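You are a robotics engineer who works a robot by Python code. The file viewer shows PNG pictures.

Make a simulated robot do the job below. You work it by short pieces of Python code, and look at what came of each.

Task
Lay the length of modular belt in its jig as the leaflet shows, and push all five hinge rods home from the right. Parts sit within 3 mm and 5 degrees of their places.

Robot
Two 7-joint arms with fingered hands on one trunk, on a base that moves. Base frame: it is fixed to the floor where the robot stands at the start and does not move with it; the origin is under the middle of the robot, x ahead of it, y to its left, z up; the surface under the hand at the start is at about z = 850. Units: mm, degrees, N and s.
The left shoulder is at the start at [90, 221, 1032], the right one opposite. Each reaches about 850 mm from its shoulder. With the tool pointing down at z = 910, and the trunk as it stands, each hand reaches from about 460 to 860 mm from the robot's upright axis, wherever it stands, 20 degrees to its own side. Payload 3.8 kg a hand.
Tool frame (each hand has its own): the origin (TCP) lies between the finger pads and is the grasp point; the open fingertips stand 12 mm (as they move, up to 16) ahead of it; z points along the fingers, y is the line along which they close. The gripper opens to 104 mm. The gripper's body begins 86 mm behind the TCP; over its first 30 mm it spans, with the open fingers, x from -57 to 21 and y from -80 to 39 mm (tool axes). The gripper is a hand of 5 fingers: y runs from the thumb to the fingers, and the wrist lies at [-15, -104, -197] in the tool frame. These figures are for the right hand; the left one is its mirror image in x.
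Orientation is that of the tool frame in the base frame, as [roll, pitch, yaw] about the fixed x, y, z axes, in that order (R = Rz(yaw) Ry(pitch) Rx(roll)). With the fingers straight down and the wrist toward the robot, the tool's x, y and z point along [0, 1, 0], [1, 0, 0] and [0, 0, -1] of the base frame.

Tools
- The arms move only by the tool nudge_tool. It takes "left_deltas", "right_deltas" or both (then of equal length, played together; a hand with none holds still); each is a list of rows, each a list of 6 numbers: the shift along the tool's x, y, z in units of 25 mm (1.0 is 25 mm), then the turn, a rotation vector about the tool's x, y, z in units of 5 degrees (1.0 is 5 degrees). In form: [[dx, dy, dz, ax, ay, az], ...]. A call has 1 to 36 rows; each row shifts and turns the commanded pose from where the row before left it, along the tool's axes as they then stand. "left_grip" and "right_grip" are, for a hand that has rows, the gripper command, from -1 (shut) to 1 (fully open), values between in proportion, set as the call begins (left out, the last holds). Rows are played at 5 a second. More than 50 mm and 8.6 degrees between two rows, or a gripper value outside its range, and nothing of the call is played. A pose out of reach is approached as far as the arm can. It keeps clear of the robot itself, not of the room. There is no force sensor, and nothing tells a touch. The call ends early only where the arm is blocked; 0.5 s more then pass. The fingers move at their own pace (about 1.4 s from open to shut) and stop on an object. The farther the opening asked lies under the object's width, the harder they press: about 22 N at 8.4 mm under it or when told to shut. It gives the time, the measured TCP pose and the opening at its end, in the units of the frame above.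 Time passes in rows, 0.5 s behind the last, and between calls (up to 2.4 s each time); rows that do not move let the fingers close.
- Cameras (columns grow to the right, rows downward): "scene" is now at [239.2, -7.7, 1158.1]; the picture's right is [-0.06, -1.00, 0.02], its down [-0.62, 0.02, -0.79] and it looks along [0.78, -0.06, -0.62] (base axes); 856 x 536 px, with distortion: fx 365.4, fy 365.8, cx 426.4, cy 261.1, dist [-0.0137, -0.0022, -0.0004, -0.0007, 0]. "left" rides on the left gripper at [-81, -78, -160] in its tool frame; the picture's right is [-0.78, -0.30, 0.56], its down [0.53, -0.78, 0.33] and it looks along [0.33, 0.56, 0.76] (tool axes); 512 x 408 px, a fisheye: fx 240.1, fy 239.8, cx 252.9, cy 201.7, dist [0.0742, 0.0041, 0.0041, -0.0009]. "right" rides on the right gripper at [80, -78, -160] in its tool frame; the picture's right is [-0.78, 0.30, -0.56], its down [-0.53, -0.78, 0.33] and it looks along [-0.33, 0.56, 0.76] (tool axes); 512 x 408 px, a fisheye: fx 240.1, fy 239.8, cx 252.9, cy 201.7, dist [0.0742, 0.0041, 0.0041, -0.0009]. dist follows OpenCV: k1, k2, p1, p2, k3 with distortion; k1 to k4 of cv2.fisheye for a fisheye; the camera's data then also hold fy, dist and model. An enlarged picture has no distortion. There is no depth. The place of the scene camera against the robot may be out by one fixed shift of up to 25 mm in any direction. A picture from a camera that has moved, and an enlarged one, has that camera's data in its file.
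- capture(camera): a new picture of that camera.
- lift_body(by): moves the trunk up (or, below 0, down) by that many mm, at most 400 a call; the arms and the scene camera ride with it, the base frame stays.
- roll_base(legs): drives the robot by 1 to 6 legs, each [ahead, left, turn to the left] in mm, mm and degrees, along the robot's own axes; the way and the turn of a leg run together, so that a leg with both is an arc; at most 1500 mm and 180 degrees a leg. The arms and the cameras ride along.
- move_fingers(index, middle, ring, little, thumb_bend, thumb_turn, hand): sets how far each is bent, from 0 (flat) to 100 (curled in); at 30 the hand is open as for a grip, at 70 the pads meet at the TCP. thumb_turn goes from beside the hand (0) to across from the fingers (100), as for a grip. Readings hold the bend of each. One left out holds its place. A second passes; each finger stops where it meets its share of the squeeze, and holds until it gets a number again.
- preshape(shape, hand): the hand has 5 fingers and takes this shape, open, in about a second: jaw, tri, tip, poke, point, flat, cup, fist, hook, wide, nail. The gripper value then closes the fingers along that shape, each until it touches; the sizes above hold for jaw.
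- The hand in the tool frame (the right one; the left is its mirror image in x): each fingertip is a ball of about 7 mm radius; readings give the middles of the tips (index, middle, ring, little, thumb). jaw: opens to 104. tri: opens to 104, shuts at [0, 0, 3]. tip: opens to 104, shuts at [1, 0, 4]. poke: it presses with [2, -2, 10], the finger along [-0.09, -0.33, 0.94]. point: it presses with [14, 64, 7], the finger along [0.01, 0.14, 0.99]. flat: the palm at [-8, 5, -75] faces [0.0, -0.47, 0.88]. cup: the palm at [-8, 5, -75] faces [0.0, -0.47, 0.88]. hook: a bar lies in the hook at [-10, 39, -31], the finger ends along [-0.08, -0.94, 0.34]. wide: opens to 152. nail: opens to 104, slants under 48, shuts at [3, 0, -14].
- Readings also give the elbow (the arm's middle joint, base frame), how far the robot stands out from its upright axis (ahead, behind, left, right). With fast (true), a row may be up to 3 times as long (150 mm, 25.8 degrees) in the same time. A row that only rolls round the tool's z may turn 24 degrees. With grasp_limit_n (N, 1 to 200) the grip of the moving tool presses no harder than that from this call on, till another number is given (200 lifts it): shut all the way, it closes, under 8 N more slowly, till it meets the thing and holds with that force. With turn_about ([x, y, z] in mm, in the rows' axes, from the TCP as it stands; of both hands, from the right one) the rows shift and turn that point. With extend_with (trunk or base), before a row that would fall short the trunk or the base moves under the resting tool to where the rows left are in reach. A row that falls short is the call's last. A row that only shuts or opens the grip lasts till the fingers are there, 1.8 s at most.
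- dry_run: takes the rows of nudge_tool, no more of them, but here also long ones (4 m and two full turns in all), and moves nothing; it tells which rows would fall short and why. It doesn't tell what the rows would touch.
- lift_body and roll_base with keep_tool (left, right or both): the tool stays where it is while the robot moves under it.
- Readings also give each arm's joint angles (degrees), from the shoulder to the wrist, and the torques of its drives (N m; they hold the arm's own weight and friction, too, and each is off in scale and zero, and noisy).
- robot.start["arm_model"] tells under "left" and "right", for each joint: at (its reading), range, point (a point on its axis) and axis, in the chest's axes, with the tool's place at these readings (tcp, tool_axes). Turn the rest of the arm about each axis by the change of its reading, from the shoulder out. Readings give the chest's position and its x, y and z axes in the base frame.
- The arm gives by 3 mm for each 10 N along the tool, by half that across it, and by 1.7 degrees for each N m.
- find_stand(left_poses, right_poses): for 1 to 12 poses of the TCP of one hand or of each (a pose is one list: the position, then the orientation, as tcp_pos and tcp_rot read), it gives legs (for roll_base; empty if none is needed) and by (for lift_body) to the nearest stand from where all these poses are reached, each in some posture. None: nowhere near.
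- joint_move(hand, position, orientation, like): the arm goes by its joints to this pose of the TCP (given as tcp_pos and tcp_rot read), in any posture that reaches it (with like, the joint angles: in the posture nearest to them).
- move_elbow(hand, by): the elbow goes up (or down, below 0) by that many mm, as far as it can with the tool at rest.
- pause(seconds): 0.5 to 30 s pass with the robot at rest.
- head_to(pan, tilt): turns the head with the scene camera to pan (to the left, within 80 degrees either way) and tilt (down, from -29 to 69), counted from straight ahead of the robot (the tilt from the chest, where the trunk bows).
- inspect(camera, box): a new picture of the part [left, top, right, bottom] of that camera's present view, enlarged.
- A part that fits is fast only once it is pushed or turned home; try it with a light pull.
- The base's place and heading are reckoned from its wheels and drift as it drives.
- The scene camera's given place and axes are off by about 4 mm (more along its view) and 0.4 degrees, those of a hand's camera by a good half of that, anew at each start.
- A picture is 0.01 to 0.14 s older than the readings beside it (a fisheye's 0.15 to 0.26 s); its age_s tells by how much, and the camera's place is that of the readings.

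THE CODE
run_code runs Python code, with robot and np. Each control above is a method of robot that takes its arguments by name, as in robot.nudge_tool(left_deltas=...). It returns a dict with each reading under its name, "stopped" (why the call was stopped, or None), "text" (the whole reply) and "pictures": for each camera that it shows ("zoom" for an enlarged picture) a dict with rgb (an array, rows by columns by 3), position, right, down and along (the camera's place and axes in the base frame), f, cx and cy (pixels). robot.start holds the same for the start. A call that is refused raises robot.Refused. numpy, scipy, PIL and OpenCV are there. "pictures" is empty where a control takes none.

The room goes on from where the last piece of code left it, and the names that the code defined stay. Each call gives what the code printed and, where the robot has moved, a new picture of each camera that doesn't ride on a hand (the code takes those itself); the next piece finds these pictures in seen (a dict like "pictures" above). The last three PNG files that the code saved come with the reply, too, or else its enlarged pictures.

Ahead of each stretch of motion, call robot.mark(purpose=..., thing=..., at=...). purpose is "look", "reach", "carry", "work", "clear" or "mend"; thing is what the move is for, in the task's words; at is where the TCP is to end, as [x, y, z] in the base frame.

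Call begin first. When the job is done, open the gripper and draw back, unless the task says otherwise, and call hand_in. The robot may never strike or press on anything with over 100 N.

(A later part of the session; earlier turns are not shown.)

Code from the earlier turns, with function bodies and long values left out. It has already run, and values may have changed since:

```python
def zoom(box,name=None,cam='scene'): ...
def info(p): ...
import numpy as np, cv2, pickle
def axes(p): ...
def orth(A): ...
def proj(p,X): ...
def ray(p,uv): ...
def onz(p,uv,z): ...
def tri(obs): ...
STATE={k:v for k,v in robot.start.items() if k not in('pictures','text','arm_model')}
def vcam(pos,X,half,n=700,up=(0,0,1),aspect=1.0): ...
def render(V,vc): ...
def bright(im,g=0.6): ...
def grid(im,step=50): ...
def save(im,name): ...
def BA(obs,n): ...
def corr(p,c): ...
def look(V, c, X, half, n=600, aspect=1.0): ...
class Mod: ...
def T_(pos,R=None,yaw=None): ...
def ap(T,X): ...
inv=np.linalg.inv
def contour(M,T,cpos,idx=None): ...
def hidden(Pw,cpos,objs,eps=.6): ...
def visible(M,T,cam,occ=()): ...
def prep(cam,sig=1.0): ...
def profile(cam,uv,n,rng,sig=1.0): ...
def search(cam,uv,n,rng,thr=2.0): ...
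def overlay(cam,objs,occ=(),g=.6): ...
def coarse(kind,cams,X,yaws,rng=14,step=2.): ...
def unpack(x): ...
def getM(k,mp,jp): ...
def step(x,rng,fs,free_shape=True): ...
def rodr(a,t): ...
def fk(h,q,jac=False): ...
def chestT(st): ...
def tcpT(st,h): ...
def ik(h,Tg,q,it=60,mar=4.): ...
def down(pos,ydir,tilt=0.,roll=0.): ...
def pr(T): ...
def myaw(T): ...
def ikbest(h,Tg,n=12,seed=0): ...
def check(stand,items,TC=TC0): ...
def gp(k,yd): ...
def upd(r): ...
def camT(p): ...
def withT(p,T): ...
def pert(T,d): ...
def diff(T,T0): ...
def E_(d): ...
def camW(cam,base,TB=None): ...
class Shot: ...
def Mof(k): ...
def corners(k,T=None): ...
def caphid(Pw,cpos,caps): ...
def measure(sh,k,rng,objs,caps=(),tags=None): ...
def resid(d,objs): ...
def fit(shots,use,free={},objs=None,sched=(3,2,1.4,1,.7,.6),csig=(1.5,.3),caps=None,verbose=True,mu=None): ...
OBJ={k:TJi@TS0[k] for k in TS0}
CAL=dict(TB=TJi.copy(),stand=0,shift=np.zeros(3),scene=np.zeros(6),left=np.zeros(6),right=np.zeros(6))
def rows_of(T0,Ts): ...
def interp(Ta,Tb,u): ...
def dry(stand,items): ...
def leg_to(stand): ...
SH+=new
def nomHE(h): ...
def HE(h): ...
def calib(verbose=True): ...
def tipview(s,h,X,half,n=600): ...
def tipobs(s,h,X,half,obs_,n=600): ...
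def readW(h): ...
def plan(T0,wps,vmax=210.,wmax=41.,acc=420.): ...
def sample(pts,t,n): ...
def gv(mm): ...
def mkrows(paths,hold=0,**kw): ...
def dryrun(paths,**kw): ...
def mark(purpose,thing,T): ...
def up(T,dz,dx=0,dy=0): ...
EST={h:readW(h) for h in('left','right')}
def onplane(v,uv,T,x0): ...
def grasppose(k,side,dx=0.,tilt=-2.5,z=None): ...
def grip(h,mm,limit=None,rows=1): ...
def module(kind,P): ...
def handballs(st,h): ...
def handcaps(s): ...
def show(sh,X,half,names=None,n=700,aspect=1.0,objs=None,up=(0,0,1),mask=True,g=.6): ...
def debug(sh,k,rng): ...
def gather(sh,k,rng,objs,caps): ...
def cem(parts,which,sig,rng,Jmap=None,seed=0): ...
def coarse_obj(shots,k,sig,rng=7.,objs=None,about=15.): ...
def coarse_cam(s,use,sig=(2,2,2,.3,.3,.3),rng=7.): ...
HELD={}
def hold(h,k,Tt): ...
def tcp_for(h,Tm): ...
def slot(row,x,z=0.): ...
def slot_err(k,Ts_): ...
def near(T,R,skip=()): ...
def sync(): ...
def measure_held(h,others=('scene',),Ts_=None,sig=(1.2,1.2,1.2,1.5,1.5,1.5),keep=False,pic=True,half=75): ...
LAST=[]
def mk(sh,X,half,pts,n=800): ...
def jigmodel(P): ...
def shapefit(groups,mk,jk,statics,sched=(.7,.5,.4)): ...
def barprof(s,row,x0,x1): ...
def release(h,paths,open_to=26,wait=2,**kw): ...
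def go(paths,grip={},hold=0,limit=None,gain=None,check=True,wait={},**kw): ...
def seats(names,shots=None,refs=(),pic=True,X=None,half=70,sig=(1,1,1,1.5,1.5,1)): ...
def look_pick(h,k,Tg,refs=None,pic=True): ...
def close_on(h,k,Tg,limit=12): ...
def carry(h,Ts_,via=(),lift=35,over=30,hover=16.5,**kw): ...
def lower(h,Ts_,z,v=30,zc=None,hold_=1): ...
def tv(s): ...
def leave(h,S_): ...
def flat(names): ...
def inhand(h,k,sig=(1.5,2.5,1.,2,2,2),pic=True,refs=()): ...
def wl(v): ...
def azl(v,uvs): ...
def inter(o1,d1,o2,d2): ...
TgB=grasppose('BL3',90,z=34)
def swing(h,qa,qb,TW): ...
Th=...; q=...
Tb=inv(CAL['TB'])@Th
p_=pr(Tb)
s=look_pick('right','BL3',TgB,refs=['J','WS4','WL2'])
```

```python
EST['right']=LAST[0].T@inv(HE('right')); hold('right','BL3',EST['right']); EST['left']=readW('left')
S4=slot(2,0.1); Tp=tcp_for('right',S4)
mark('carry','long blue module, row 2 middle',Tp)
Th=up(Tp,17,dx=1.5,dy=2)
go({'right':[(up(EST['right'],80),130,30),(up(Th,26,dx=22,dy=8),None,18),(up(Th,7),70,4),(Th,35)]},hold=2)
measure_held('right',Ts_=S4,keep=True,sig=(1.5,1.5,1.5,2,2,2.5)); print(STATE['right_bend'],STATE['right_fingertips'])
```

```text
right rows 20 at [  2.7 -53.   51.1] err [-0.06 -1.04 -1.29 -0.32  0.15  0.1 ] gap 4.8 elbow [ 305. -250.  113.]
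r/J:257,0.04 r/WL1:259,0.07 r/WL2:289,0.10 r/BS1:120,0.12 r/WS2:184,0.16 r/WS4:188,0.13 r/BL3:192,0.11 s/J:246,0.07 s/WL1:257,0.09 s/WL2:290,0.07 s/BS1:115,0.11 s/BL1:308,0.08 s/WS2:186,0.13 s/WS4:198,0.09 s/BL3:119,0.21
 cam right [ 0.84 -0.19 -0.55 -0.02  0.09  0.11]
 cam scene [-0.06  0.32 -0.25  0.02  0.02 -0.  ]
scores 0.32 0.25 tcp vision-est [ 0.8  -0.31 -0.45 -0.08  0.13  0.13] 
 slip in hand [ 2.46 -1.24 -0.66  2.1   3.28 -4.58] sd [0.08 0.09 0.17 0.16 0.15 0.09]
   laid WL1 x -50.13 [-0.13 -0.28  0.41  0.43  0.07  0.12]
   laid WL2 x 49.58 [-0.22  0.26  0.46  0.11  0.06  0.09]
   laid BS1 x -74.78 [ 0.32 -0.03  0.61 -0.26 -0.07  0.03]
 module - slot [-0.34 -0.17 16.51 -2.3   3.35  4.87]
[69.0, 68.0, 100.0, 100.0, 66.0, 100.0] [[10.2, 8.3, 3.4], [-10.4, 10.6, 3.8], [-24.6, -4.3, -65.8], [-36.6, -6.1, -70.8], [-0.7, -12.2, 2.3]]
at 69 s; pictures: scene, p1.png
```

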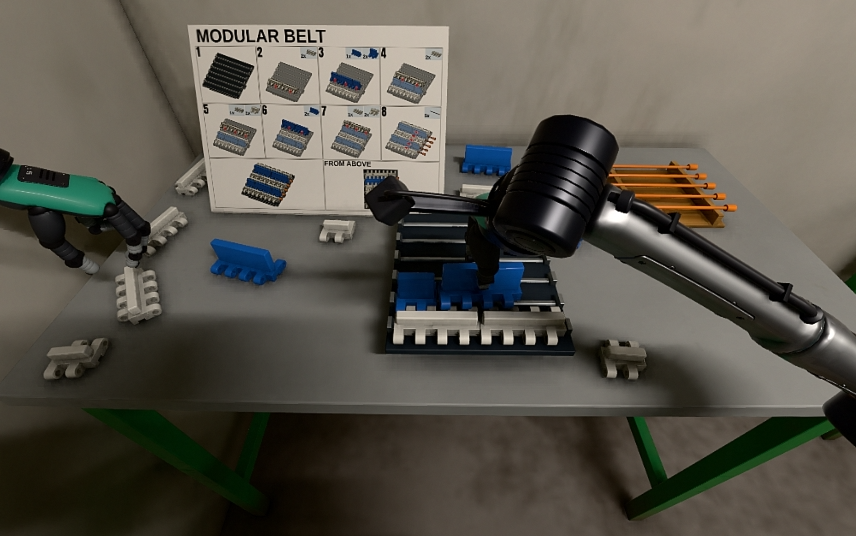

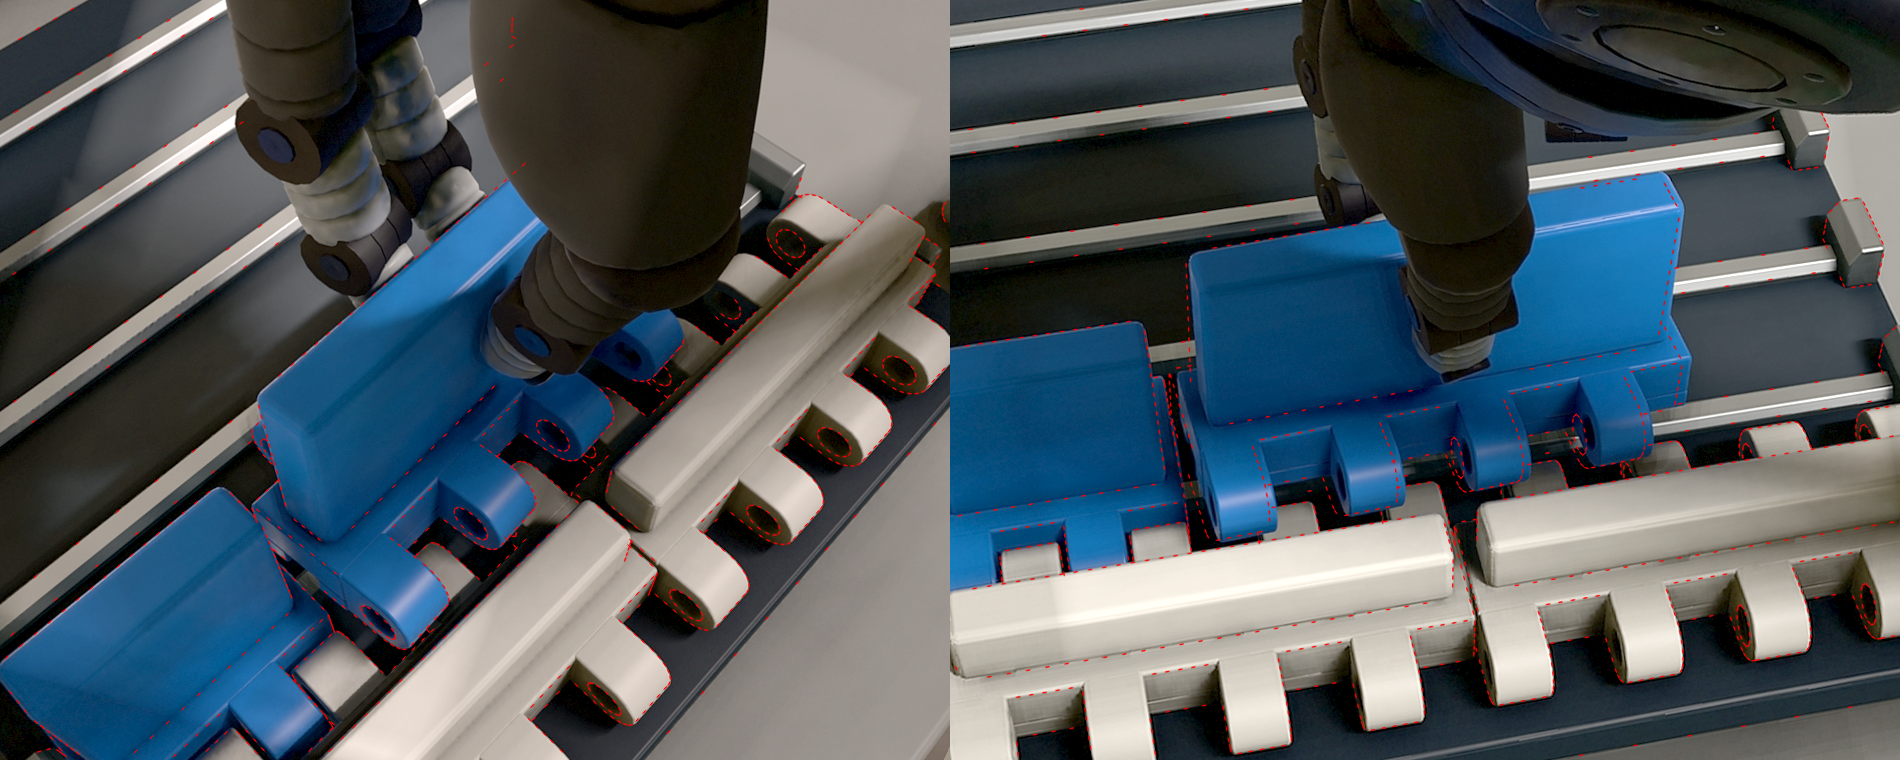

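```python
def watch(h,n=3,dt=.6):
    k,G0=HELD[h]
    for i in range(n):
        if i: upd(robot.pause(seconds=dt))
        sync(); s=Shot(h); s.T=EST[h]@HE(h); s.T0=s.T.copy(); s.cover(corners(k))
        c=coarse_obj([s],k,(1.5,1.5,1,2.5,2.5,3)); fit([s],[k],free={k:[1.5,1.5,1.5,4,4,4]},sched=(.9,.7,.5,.4),csig=(.01,.001),verbose=False); hold(h,k,EST[h])
        print(STATE['time_s'],'%.2f'%c[1],diff(HELD[h][1],G0),np.array(STATE[h+'_fingertips'])[[0,1,4]].ravel(),STATE[h+'_finger_gap'])
SH.pop()
go({'right':[(up(EST['right'],3,dy=1),20)]},hold=2,limit=10)
watch('right',4)
```

```text
right rows 4 at [  3.5 -52.9  53. ] err [-1.53  0.67  0.8  -0.08 -0.05 -0.08] gap 5.9 elbow [ 305. -250.  116.]
70.1 0.24 [-4.29  0.19 -0.26 -0.85 -4.04  2.95] [  9.2   8.    3.7  -8.2   8.9   3.7   0.  -13.6   2.8] 5.9
70.7 0.38 [-3.6   0.15  0.22 -0.56 -3.19  2.03] [  9.2   8.    3.7  -8.2   8.9   3.7  -0.7 -12.8   3.4] 6.4
71.3 0.30 [-2.91  0.5   0.29 -0.62 -2.95  4.62] [  8.9   9.2   4.8  -8.2   8.9   3.7  -0.7 -12.8   3.4] 6.4
71.9 0.39 [-2.91  0.49  0.26 -0.69 -2.93  4.67] [  8.9   9.2   4.8  -8.2   8.9   3.7  -0.7 -12.8   3.4] 6.4
at 72 s; pictures: scene, 800_zoom.png, 801_zoom.png, 802_zoom.png
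```

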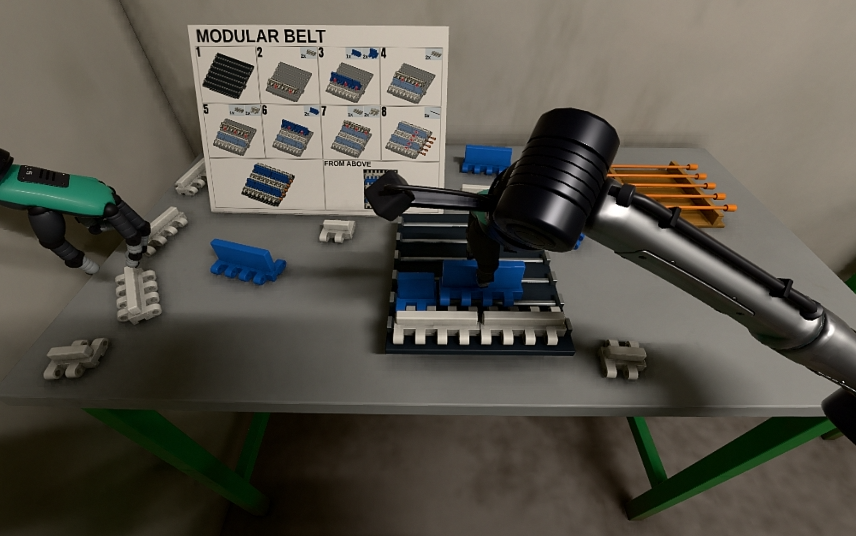

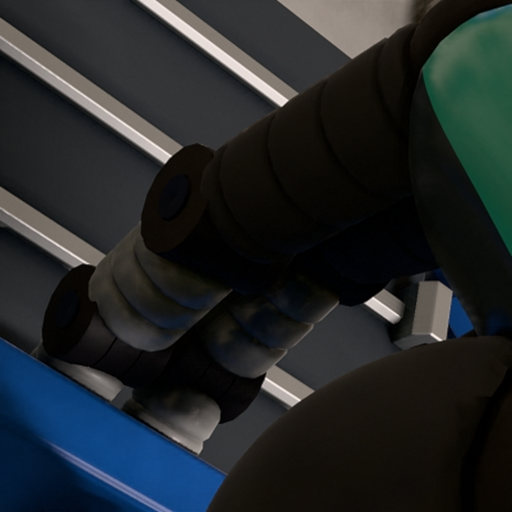

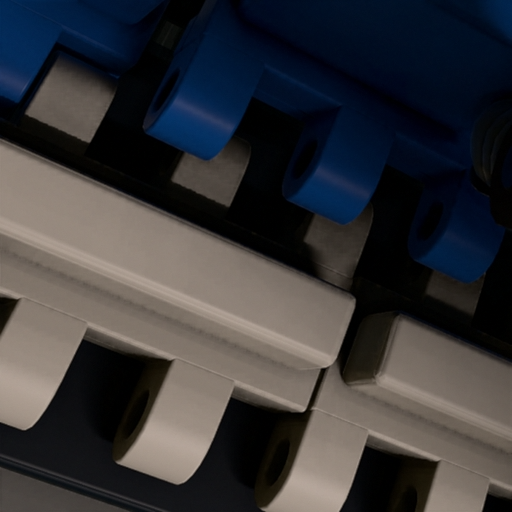

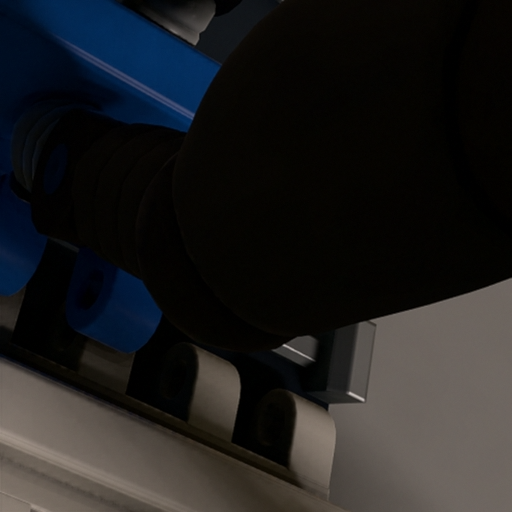

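```python
measure_held('right',Ts_=S4,keep=True)
```

```text
r/J:266,0.04 r/WL1:274,0.07 r/WL2:308,0.11 r/BS1:119,0.11 r/WS2:183,0.15 r/WS4:187,0.13 r/BL3:169,0.13 s/J:269,0.05 s/WL1:270,0.10 s/WL2:299,0.07 s/BS1:114,0.12 s/BL1:307,0.08 s/WS2:185,0.12 s/WS4:198,0.09 s/BL3:220,0.09
 cam right [-0.2   0.7  -0.63  0.   -0.01  0.02]
 cam scene [-0.06  0.38 -0.26  0.02  0.02 -0.  ]
scores 0.32 0.37 tcp vision-est [ 0.04  0.72  0.12 -0.01  0.    0.  ] 
 slip in hand [-0.18  0.04  0.09  0.03 -0.29  0.04] sd [0.07 0.09 0.15 0.17 0.13 0.1 ]
   laid WL1 x -50.13 [-0.13 -0.33  0.5   0.45  0.1   0.13]
   laid WL2 x 49.54 [-0.26  0.24  0.52  0.12  0.13  0.13]
   laid BS1 x -74.77 [ 0.33 -0.07  0.73 -0.23 -0.07  0.04]
 module - slot [ 2.81  1.99 19.33 -1.68  0.36  0.02]
at 72 s; pictures: p5.png
```

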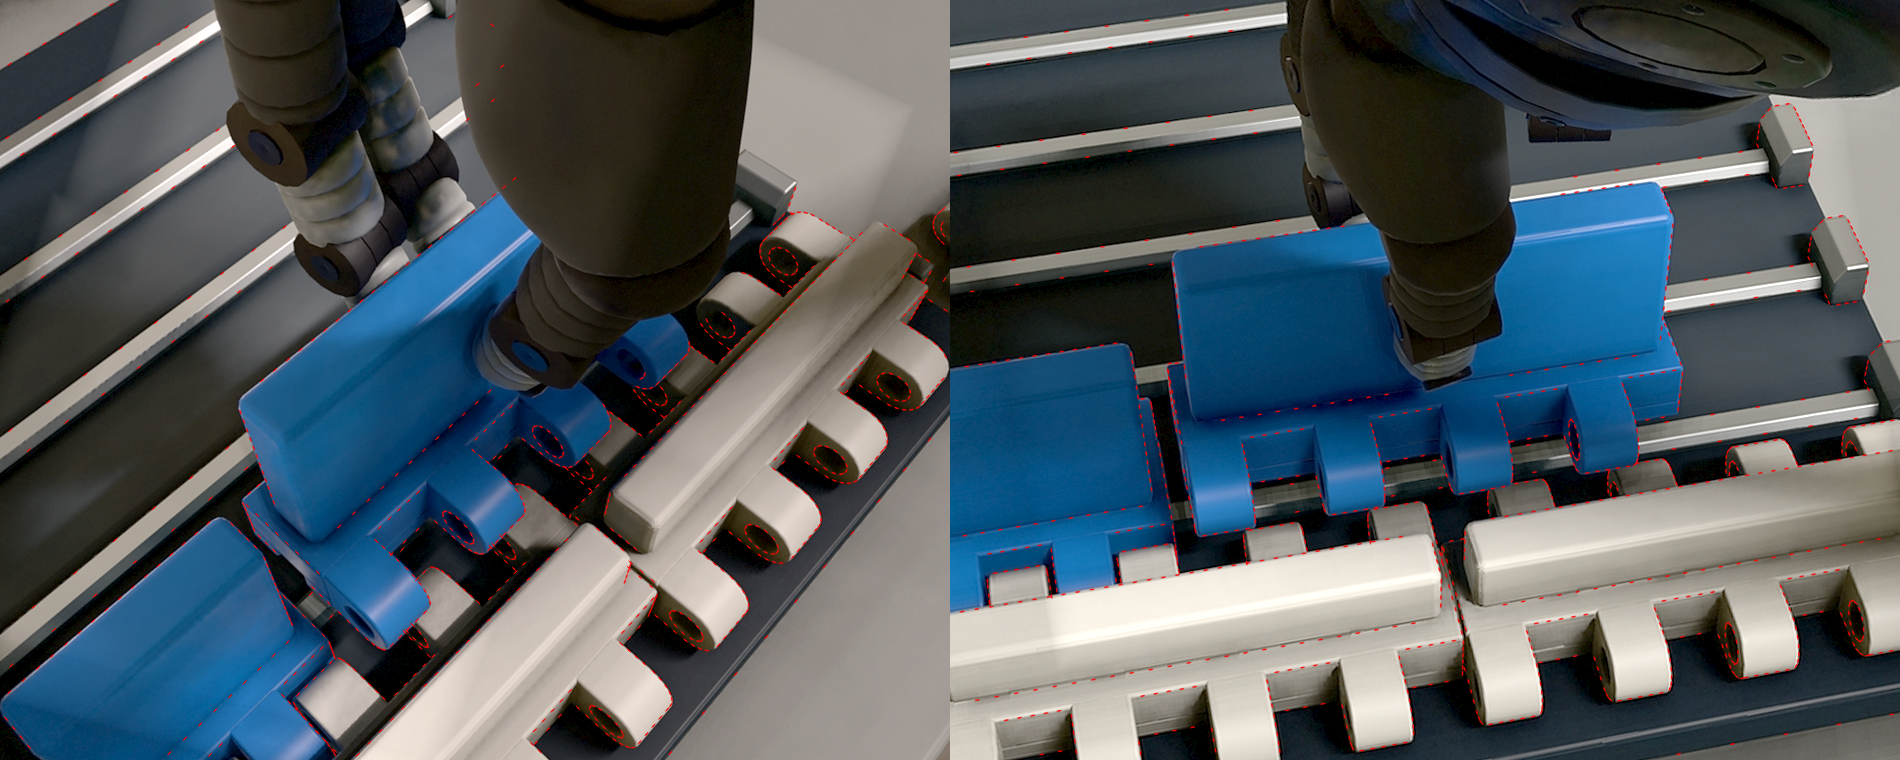

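```python
def engage(h,Ts_,z1=15.3,z2=5.,dy=1.4):
    Tp=tcp_for(h,Ts_)
    go({h:[(up(Tp,z1,dy=dy),22,.6),(up(Tp,z2,dy=dy-.1),18)]},hold=2)
def seat(h,Ts_,dy=0.05):
    Tp=tcp_for(h,Ts_); z=OBJ[HELD[h][0]][2,3]
    go({h:[(up(Tp,min(z,4.8),dy=dy),8,.3),(up(Tp,0.4,dy=dy),11)]},hold=1)
S4=slot(2,0.0)
engage('right',S4)
measure_held('right',Ts_=S4)
```

```text
right rows 8 at [  0.4 -53.8  38.9] err [ 0.75  0.2   0.33 -0.06 -0.04  0.05] gap 6.3 elbow [ 305. -256.  111.]
r/J:258,0.04 r/WL1:278,0.08 r/WL2:281,0.10 r/BS1:116,0.09 r/WS2:177,0.14 r/WS4:187,0.13 r/BL3:132,0.10 s/J:171,0.05 s/WL1:267,0.09 s/WL2:293,0.07 s/BS1:113,0.13 s/BL1:307,0.08 s/WS2:186,0.12 s/WS4:202,0.09 s/BL3:152,0.07
 cam right [ 0.65  0.72 -0.68  0.02 -0.02  0.02]
 cam scene [-0.    0.51 -0.25  0.01  0.02 -0.  ]
scores 0.32 0.30 tcp vision-est [0.46 0.66 0.08 0.04 0.02 0.04] 
 slip in hand [ 0.36 -0.12  0.02 -0.3  -0.18  2.19] sd [0.09 0.09 0.19 0.19 0.16 0.11]
   laid WL1 x -50.10 [-0.1  -0.3   0.45  0.47  0.14  0.19]
   laid WL2 x 49.60 [-0.2   0.24  0.5  -0.03  0.11  0.12]
   laid BS1 x -74.75 [ 0.35 -0.19  0.9  -0.16 -0.11  0.05]
 module - slot [ 0.09  1.88  5.05  0.37 -0.02 -2.15]
at 74 s; pictures: scene, p6.png
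```

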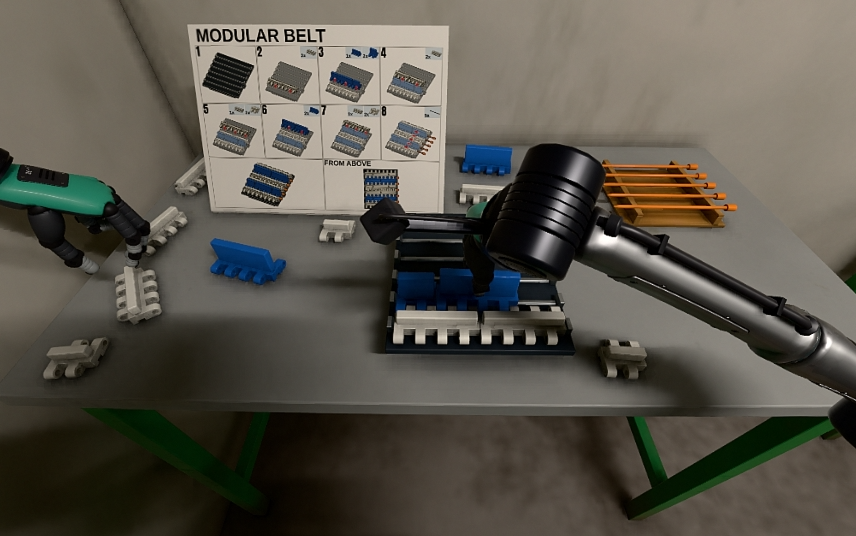

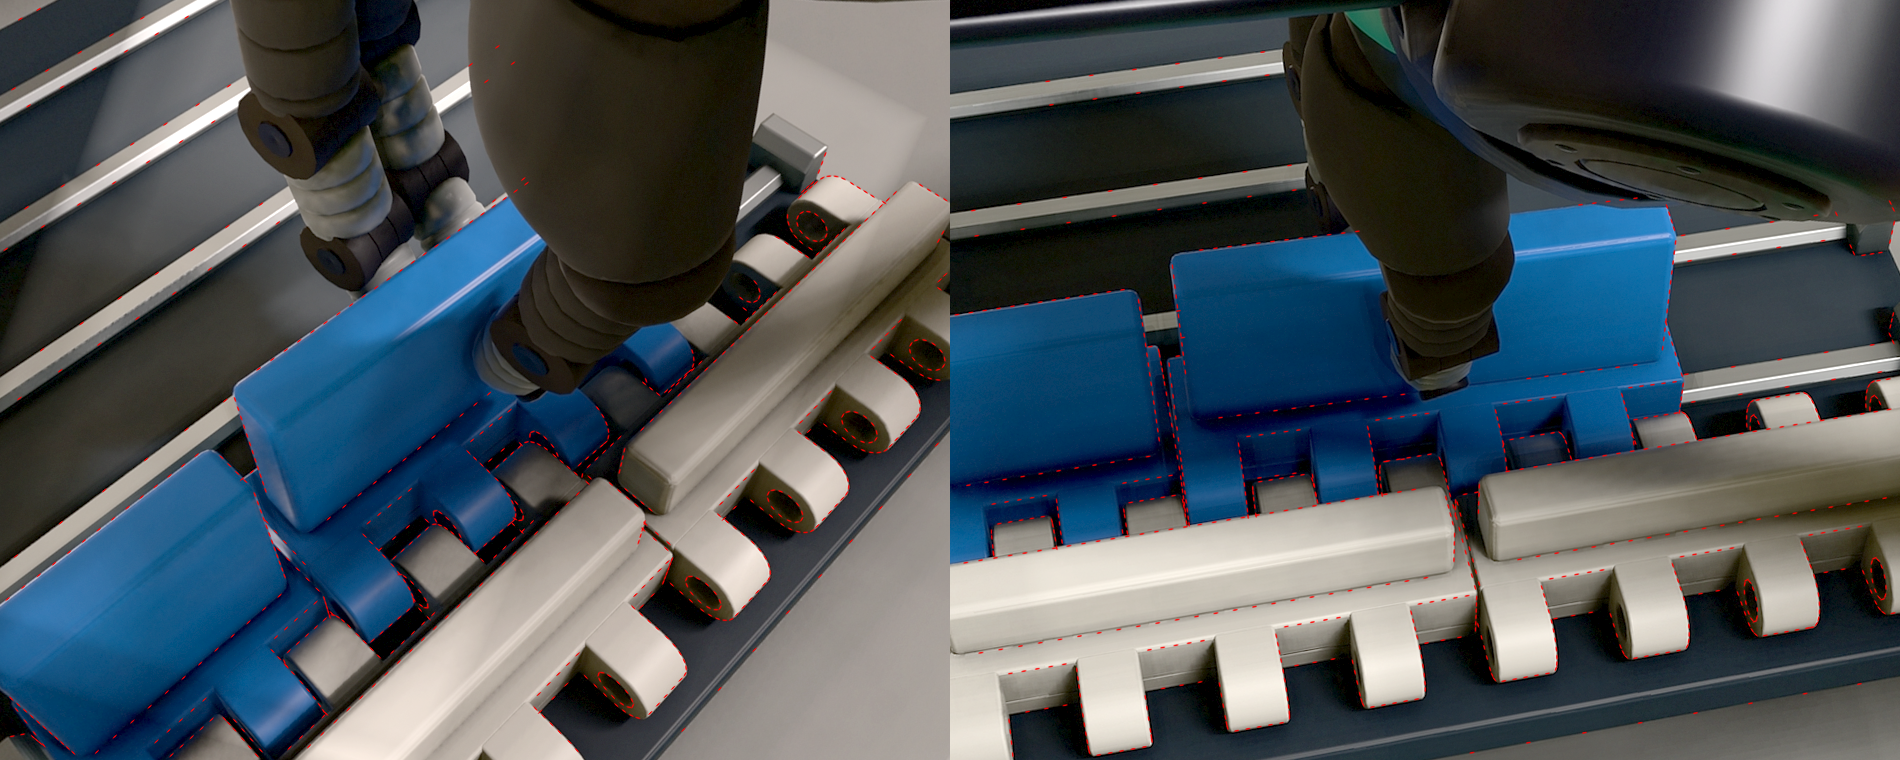

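```python
Tp=tcp_for('right',S4)
go({'right':[(up(Tp,4.6,dy=0.05),20)]},hold=2)
measure_held('right',Ts_=S4,pic=False)
e=slot_err('BL3',S4)
if abs(e[1])+abs(e[5])*.86<.9:
    Tp=tcp_for('right',S4); go({'right':[(up(Tp,0.4,dy=.05),16)]},hold=1); measure_held('right',Ts_=S4)
```

```text
right rows 6 at [  0.7 -54.7  38.5] err [-0.86 -0.64  0.92 -0.23  0.02 -0.24] gap 6.3 elbow [ 309. -252.  109.]
r/J:258,0.04 r/WL1:285,0.08 r/WL2:290,0.09 r/BS1:115,0.10 r/BL1:1,0.02 r/WS2:173,0.15 r/WS4:187,0.13 r/BL3:101,0.07 s/J:175,0.05 s/WL1:267,0.10 s/WL2:289,0.07 s/BS1:110,0.12 s/BL1:307,0.08 s/WS2:185,0.12 s/WS4:201,0.09 s/BL3:144,0.09
 cam right [ 0.16 -0.17 -0.64 -0.06 -0.03 -0.02]
 cam scene [-0.02  0.39 -0.24  0.01  0.02 -0.  ]
scores 0.30 0.33 tcp vision-est [-0.27 -0.88 -0.24 -0.16 -0.05 -0.1 ] 
 slip in hand [ 0.15  0.27 -0.96 -1.01 -0.11 -0.15] sd [0.09 0.14 0.21 0.21 0.15 0.12]
   laid WL1 x -50.09 [-0.09 -0.31  0.45  0.4   0.14  0.19]
   laid WL2 x 49.62 [-0.18 -0.14  0.49  0.06  0.1   0.18]
   laid BS1 x -74.77 [ 0.33 -0.29  1.04 -0.14 -0.1   0.04]
 module - slot [-0.4  -0.71  5.33  0.85 -0.16  0.05]
right rows 5 at [  0.9 -54.4  33.3] err [-2.28 -0.76  1.43  0.28 -0.09  0.01] gap 6.6 elbow [ 307. -260.  113.]
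r/J:257,0.04 r/WL1:291,0.07 r/WL2:281,0.08 r/BS1:115,0.07 r/BL1:3,0.01 r/WS2:176,0.15 r/WS4:186,0.14 r/BL3:96,0.08 s/J:164,0.04 s/WL1:265,0.09 s/WL2:291,0.06 s/BS1:114,0.13 s/BL1:308,0.08 s/WS2:185,0.13 s/WS4:201,0.09 s/BL3:132,0.11
 cam right [ 0.41 -0.81 -0.14  0.19 -0.08  0.02]
 cam scene [-0.01  0.47 -0.28  0.01  0.02  0.  ]
scores 0.32 0.34 tcp vision-est [-0.22 -0.23  1.2   0.32 -0.11  0.04] 
 slip in hand [-0.35  0.28  1.07  0.28 -0.13  0.17] sd [0.09 0.15 0.22 0.22 0.16 0.13]
   laid WL1 x -50.11 [-0.11 -0.3   0.47  0.42  0.18  0.17]
   laid WL2 x 49.57 [-0.23 -0.17  0.54  0.04  0.11  0.17]
   laid BS1 x -74.81 [ 0.29 -0.32  1.1  -0.12 -0.08  0.02]
 module - slot [ 0.2   0.34  0.53  0.04 -0.23 -0.14]
at 76 s; pictures: scene, p1.png
```

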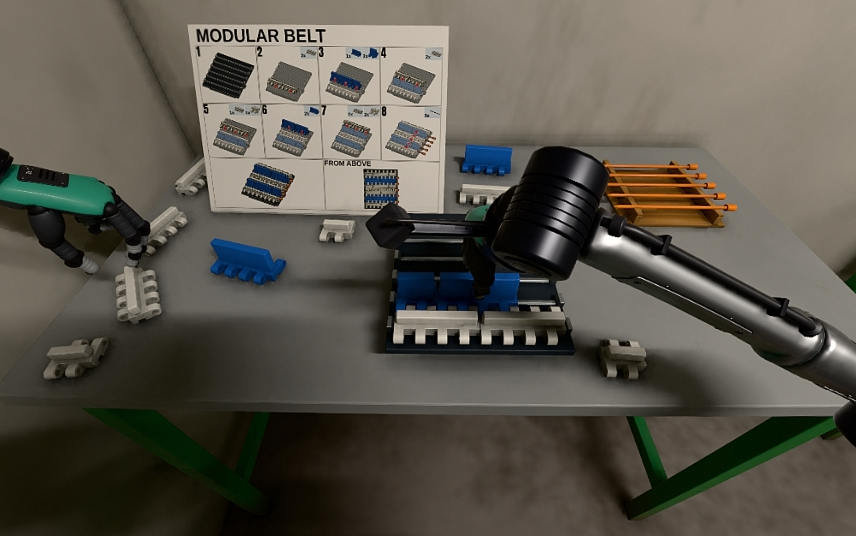

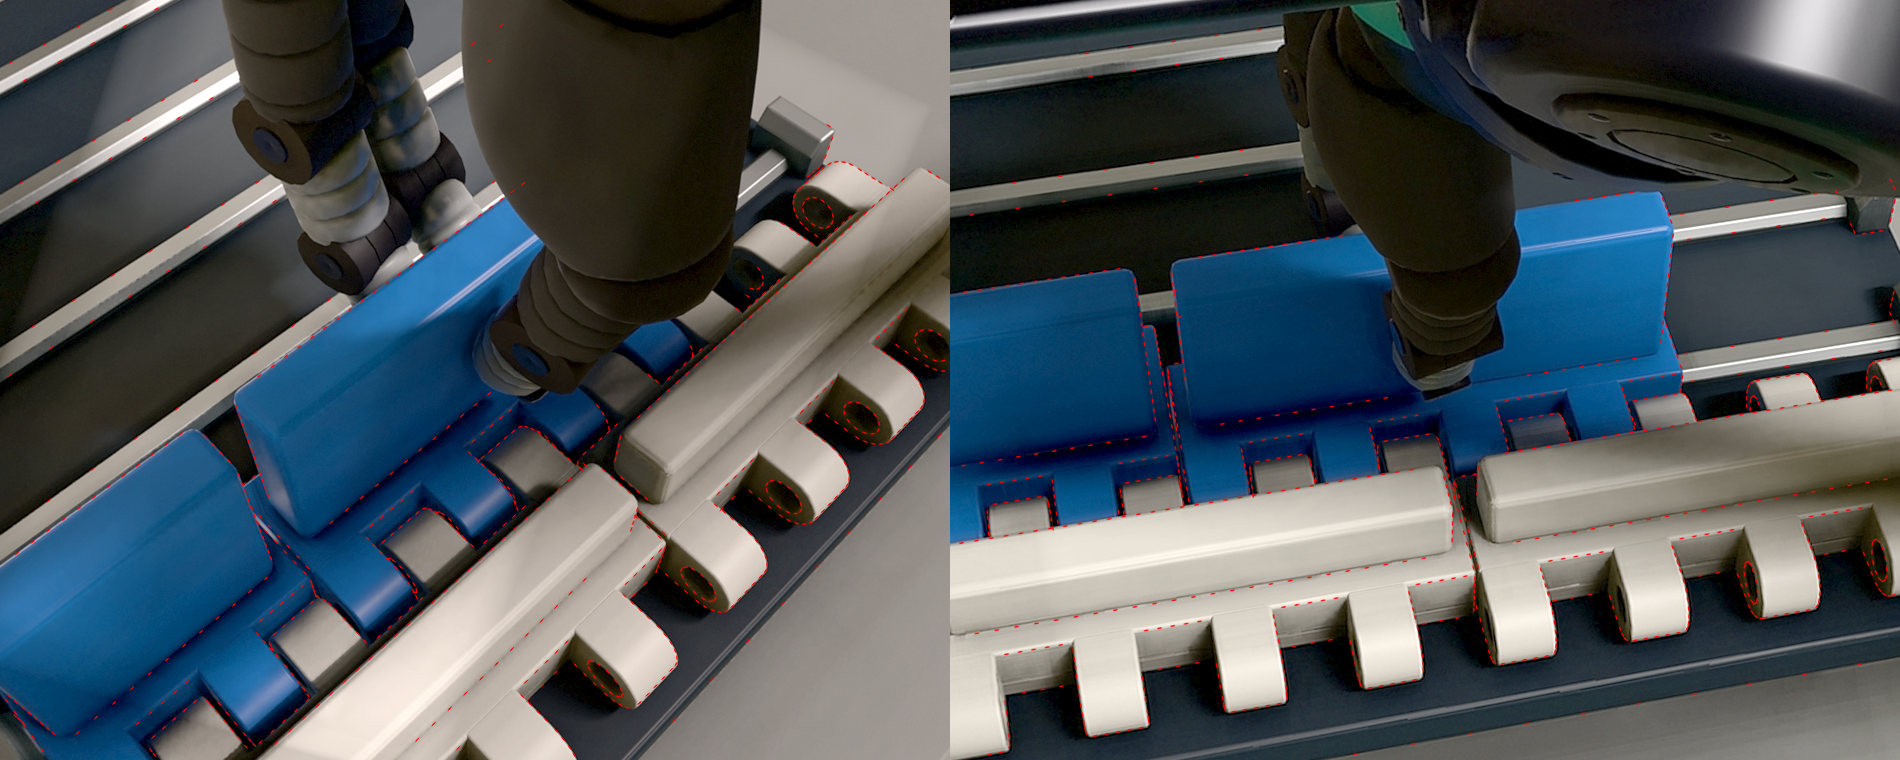

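```python
leave('right',S4); flat(['BS1'])
Tg=grasppose('BS2',90,z=33)
mark('reach','short blue module for row 2',Tg)
go({'right':[(up(EST['right'],48),120,22),(up(Tg,80),None,30),(up(Tg,14),None,4),(Tg,45)]},grip={'right':28},wait={'right':2},hold=2,limit=200)
s=look_pick('right','BS2',Tg,refs=['J','WS3'])
grip('right',6,limit=200)
inhand('right','BS2')
```

```text
right rows 18 at [173.4 122.3 -11.7] err [ 0.64 -1.05 -0.65 -0.33 -0.14  0.07] gap 26.4 elbow [ 325. -251.  139.]
r/BS2:128,0.10 r/J:331,0.11 r/WS3:20,0.10
 cam right [ 0.77  0.43 -0.19 -0.11 -0.04  0.09]
 score 0.28 tcp vision-est [ 0.49  0.02 -1.18 -0.36 -0.11  0.08] tcp-grasp [ 0.81 -0.51 -1.51 -0.53 -0.18  0.11]
t 82.5 gap 7.9 [67.0, 68.0, 99.0, 100.0, 67.0, 100.0] [[8.5, 10.3, 4.0], [-9.2, 11.8, 3.9], [-25.7, -7.2, -60.2], [-35.8, -6.1, -65.6], [0.6, -12.4, 3.2]]
r/BS2:134,0.09
 cam right [-0.  0. -0.  0.  0.  0.]
 score 0.26 moved [ 0.85 -0.5   0.49  0.45 -0.09 -0.6 ] in hand [-0.21 -1.14 30.98] [67.0, 68.0, 99.0, 100.0, 67.0, 100.0]
at 83 s; pictures: scene, g2.png, h3.png
```

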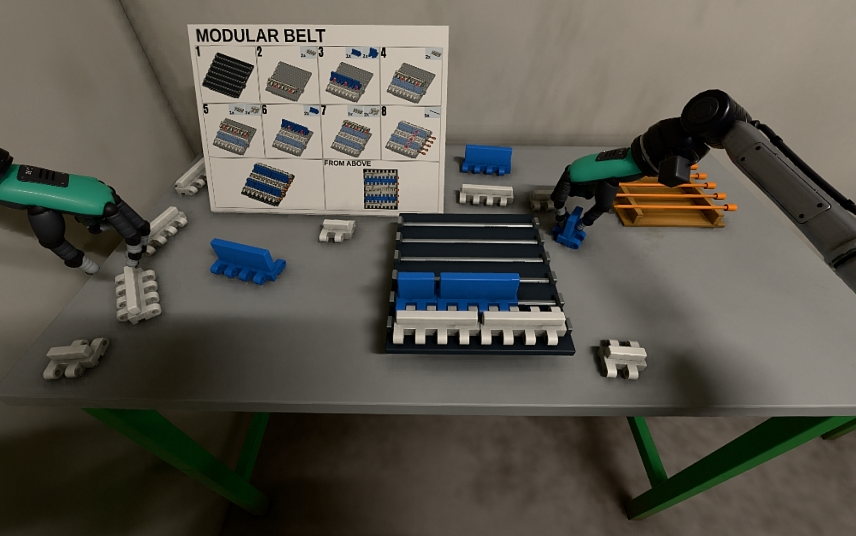

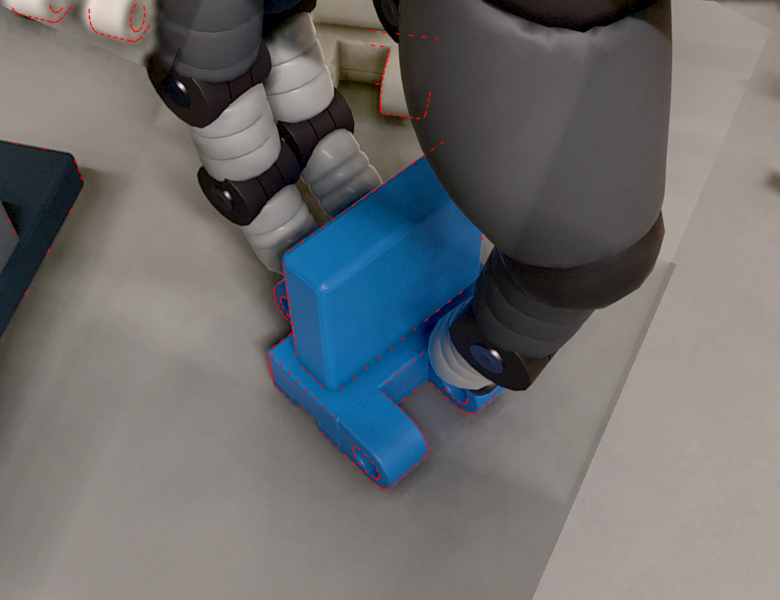

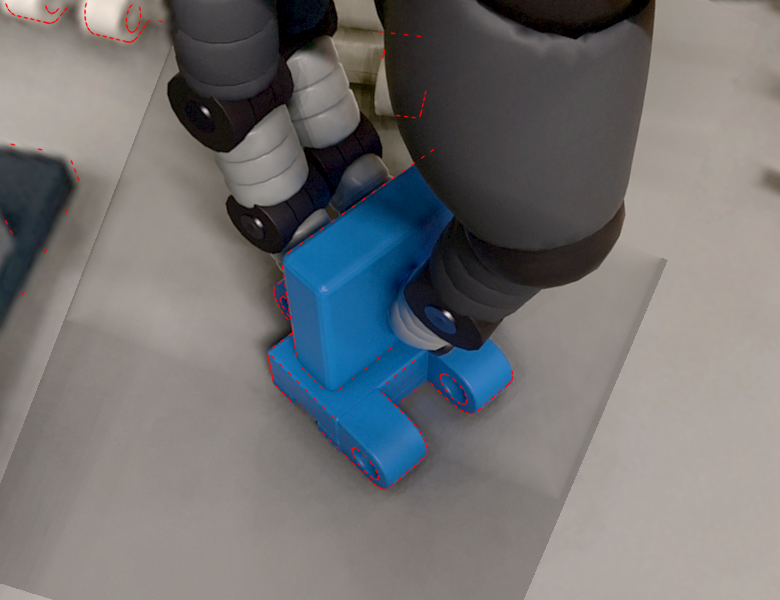

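```python
S5=slot(2,74.95); Tp=tcp_for('right',S5)
mark('carry','short blue module, row 2 right',Tp)
Th=up(Tp,17,dx=1.,dy=2)
go({'right':[(up(EST['right'],82),130,30),(up(Th,22,dx=12,dy=18),None,16),(up(Th,6),70,4),(Th,35)]},hold=2)
measure_held('right',Ts_=S5,keep=True,half=60); print(STATE['right_bend'],STATE['right_fingertips'])
```

```text
right rows 16 at [ 76.2 -54.9  48. ] err [-2.43  0.75 -0.2   0.12  0.33  0.02] gap 8.6 elbow [ 372. -299.  128.]
r/J:353,0.06 r/WL1:288,0.08 r/WL2:280,0.07 r/WS4:151,0.12 r/BL3:172,0.09 r/BS1:106,0.07 r/BL1:193,0.21 r/WS2:192,0.29 r/BS2:65,0.15 s/J:268,0.04 s/WL1:264,0.08 s/WL2:275,0.07 s/WS4:197,0.08 s/BL3:158,0.06 s/BS1:114,0.09 s/BL1:308,0.07 s/WS2:185,0.12 s/BS2:56,0.17
 cam right [ 0.41 -0.6  -1.14  0.13  0.05 -0.07]
 cam scene [ 0.06  0.49 -0.2   0.    0.03  0.01]
scores 0.25 0.09 tcp vision-est [ 0.6  -0.12 -1.15  0.17  0.09 -0.09] 
 slip in hand [-0.86  1.16 -2.24 -2.26 -0.43  0.62] sd [0.15 0.22 0.35 0.3  0.3  0.25]
   laid WL1 x -50.11 [-0.11 -0.25  0.25  0.17  0.14  0.1 ]
   laid WL2 x 49.61 [-0.19 -0.22  0.43  0.04  0.05  0.15]
   laid BL3 x 0.09 [ 0.09  0.29  0.36 -0.2  -0.02 -0.01]
   laid BS1 x -74.77 [ 0.33  0.07  0.46 -0.26  0.04  0.07]
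 module - slot [ 1.13  3.48 18.01  2.49 -0.12 -0.75]
[67.0, 68.0, 100.0, 100.0, 66.0, 100.0] [[8.2, 11.5, 4.1], [-9.0, 10.3, 4.2], [-24.8, -4.6, -65.3], [-37.3, -6.5, -69.0], [0.6, -12.4, 3.2]]
at 86 s; pictures: scene, p4.png
```

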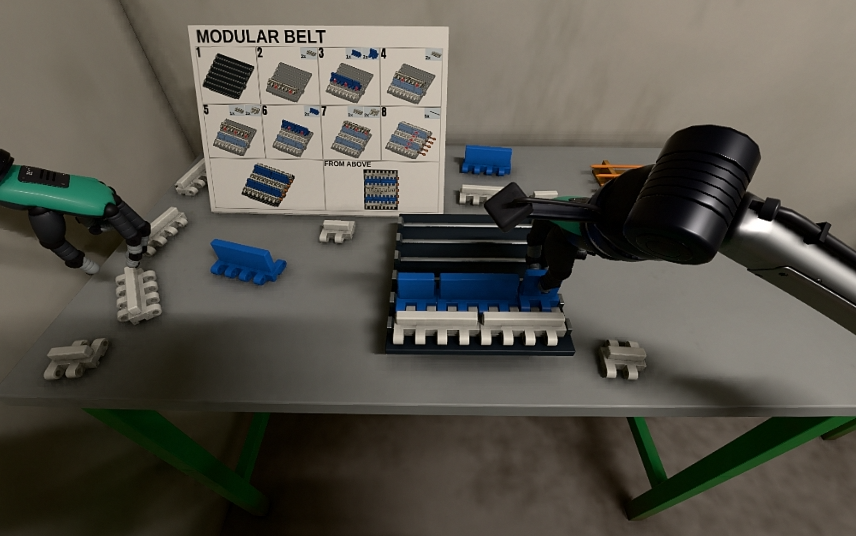

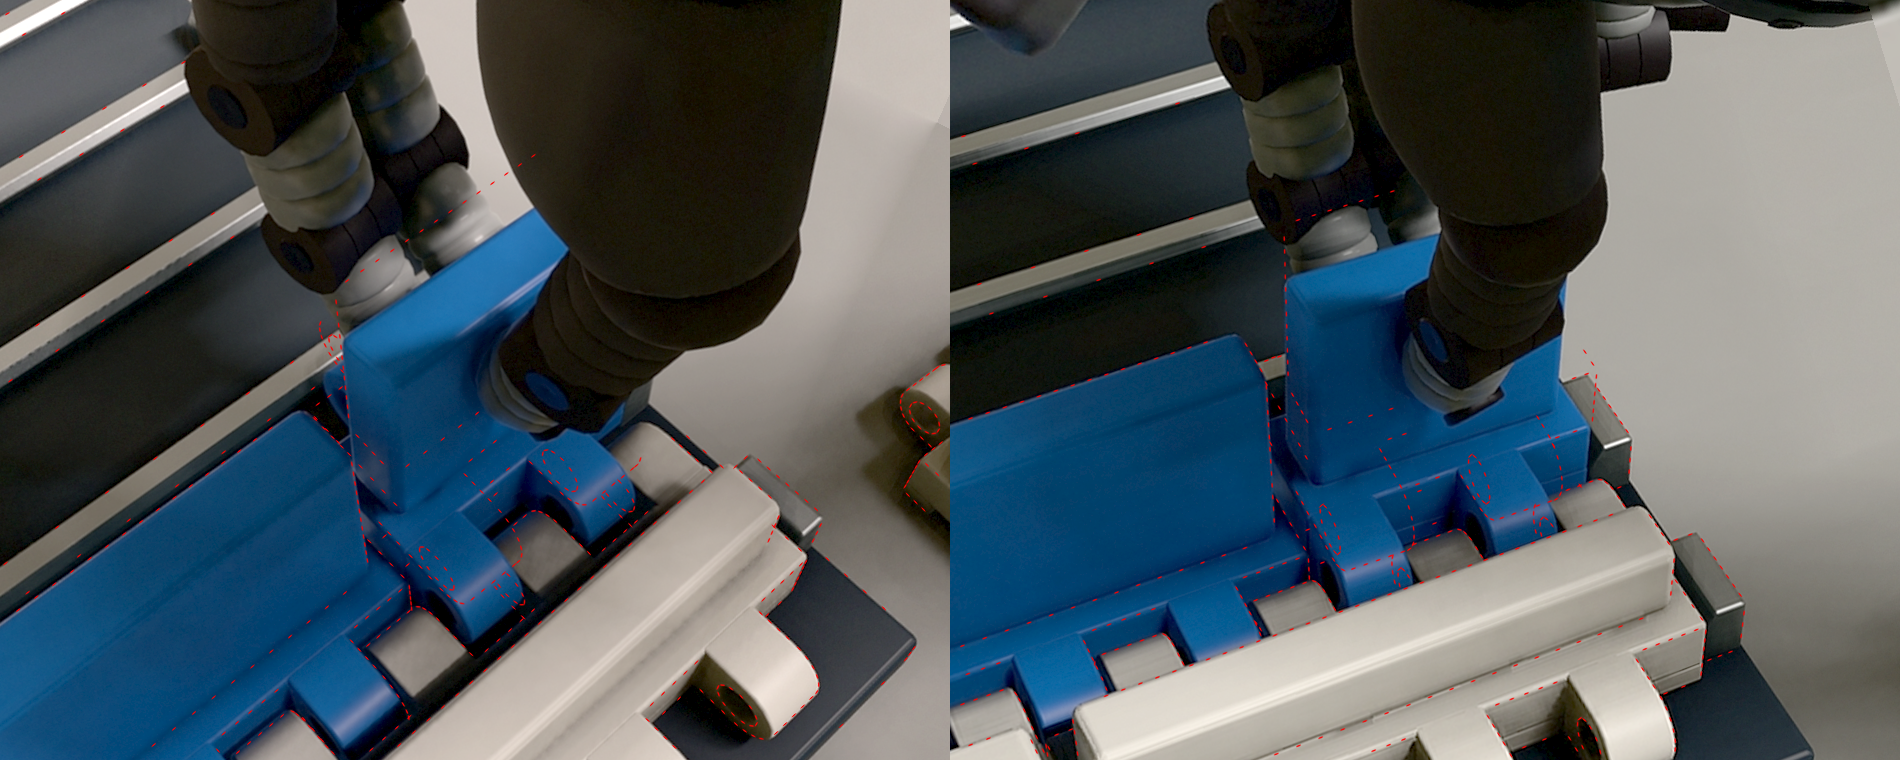

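```python
SH.pop()
best=None
for dz in (-5,-8,-11,-14):
    OBJ['BS2']=pert(EST['right']@HELD['right'][1],np.array([-1,-2,dz-1,-2.4,0,0.7]))
    c=coarse_obj(LAST,'BS2',(1.5,1.5,1.5,2.5,2.5,2.5),about=25)
    print(dz,c[1],slot_err('BS2',S5))
    if best is None or c[1]>best[0]: best=(c[1],OBJ['BS2'].copy())
OBJ['BS2']=best[1]
sd=fit(LAST,['J','WL1','WL2','BL3','BS1','BS2','WS4'],free={'BS2':[3,3,3,4,4,4]},sched=(1,.7,.5,.4)); print(slot_err('BS2',S5),sd)
EST['right']=LAST[0].T@inv(HE('right')); hold('right','BS2',EST['right']); print(HELD['right'][1][:3,3])
save(np.hstack([show(q,OBJ['BS2'][:3,3]+[0,0,15],50,n=760,aspect=1.25) for q in LAST]),'q.png')
```

```text
-5 0.15592010531335476 [-0.95  1.45  8.52  1.85  1.46 -0.23]
-8 0.26259847380181944 [-0.45  1.76  6.39  0.18  1.52  0.02]
-11 0.3118525703435267 [-0.5   1.65  6.27 -0.04  1.42  0.11]
-14 0.2712340874893873 [-0.44  1.83  6.08  0.01  1.33 -0.06]
r/J:354,0.06 r/WL1:287,0.08 r/WL2:280,0.08 r/BL3:171,0.09 r/BS1:106,0.07 r/BS2:110,0.09 r/WS4:152,0.12 s/J:269,0.04 s/WL1:264,0.09 s/WL2:272,0.06 s/BL3:158,0.06 s/BS1:114,0.10 s/BS2:106,0.07 s/WS4:198,0.08
 cam right [ 0.45 -0.59 -1.12  0.12  0.06 -0.07]
 cam scene [ 0.17  0.58 -0.07 -0.02  0.04  0.02]
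[-0.56  1.53  6.45 -0.19  1.6   0.11] {'BS2': array([0.11, 0.13, 0.24, 0.19, 0.19, 0.16])}
[ 0.44 -2.33 40.26]
at 86 s; pictures: q.png
```

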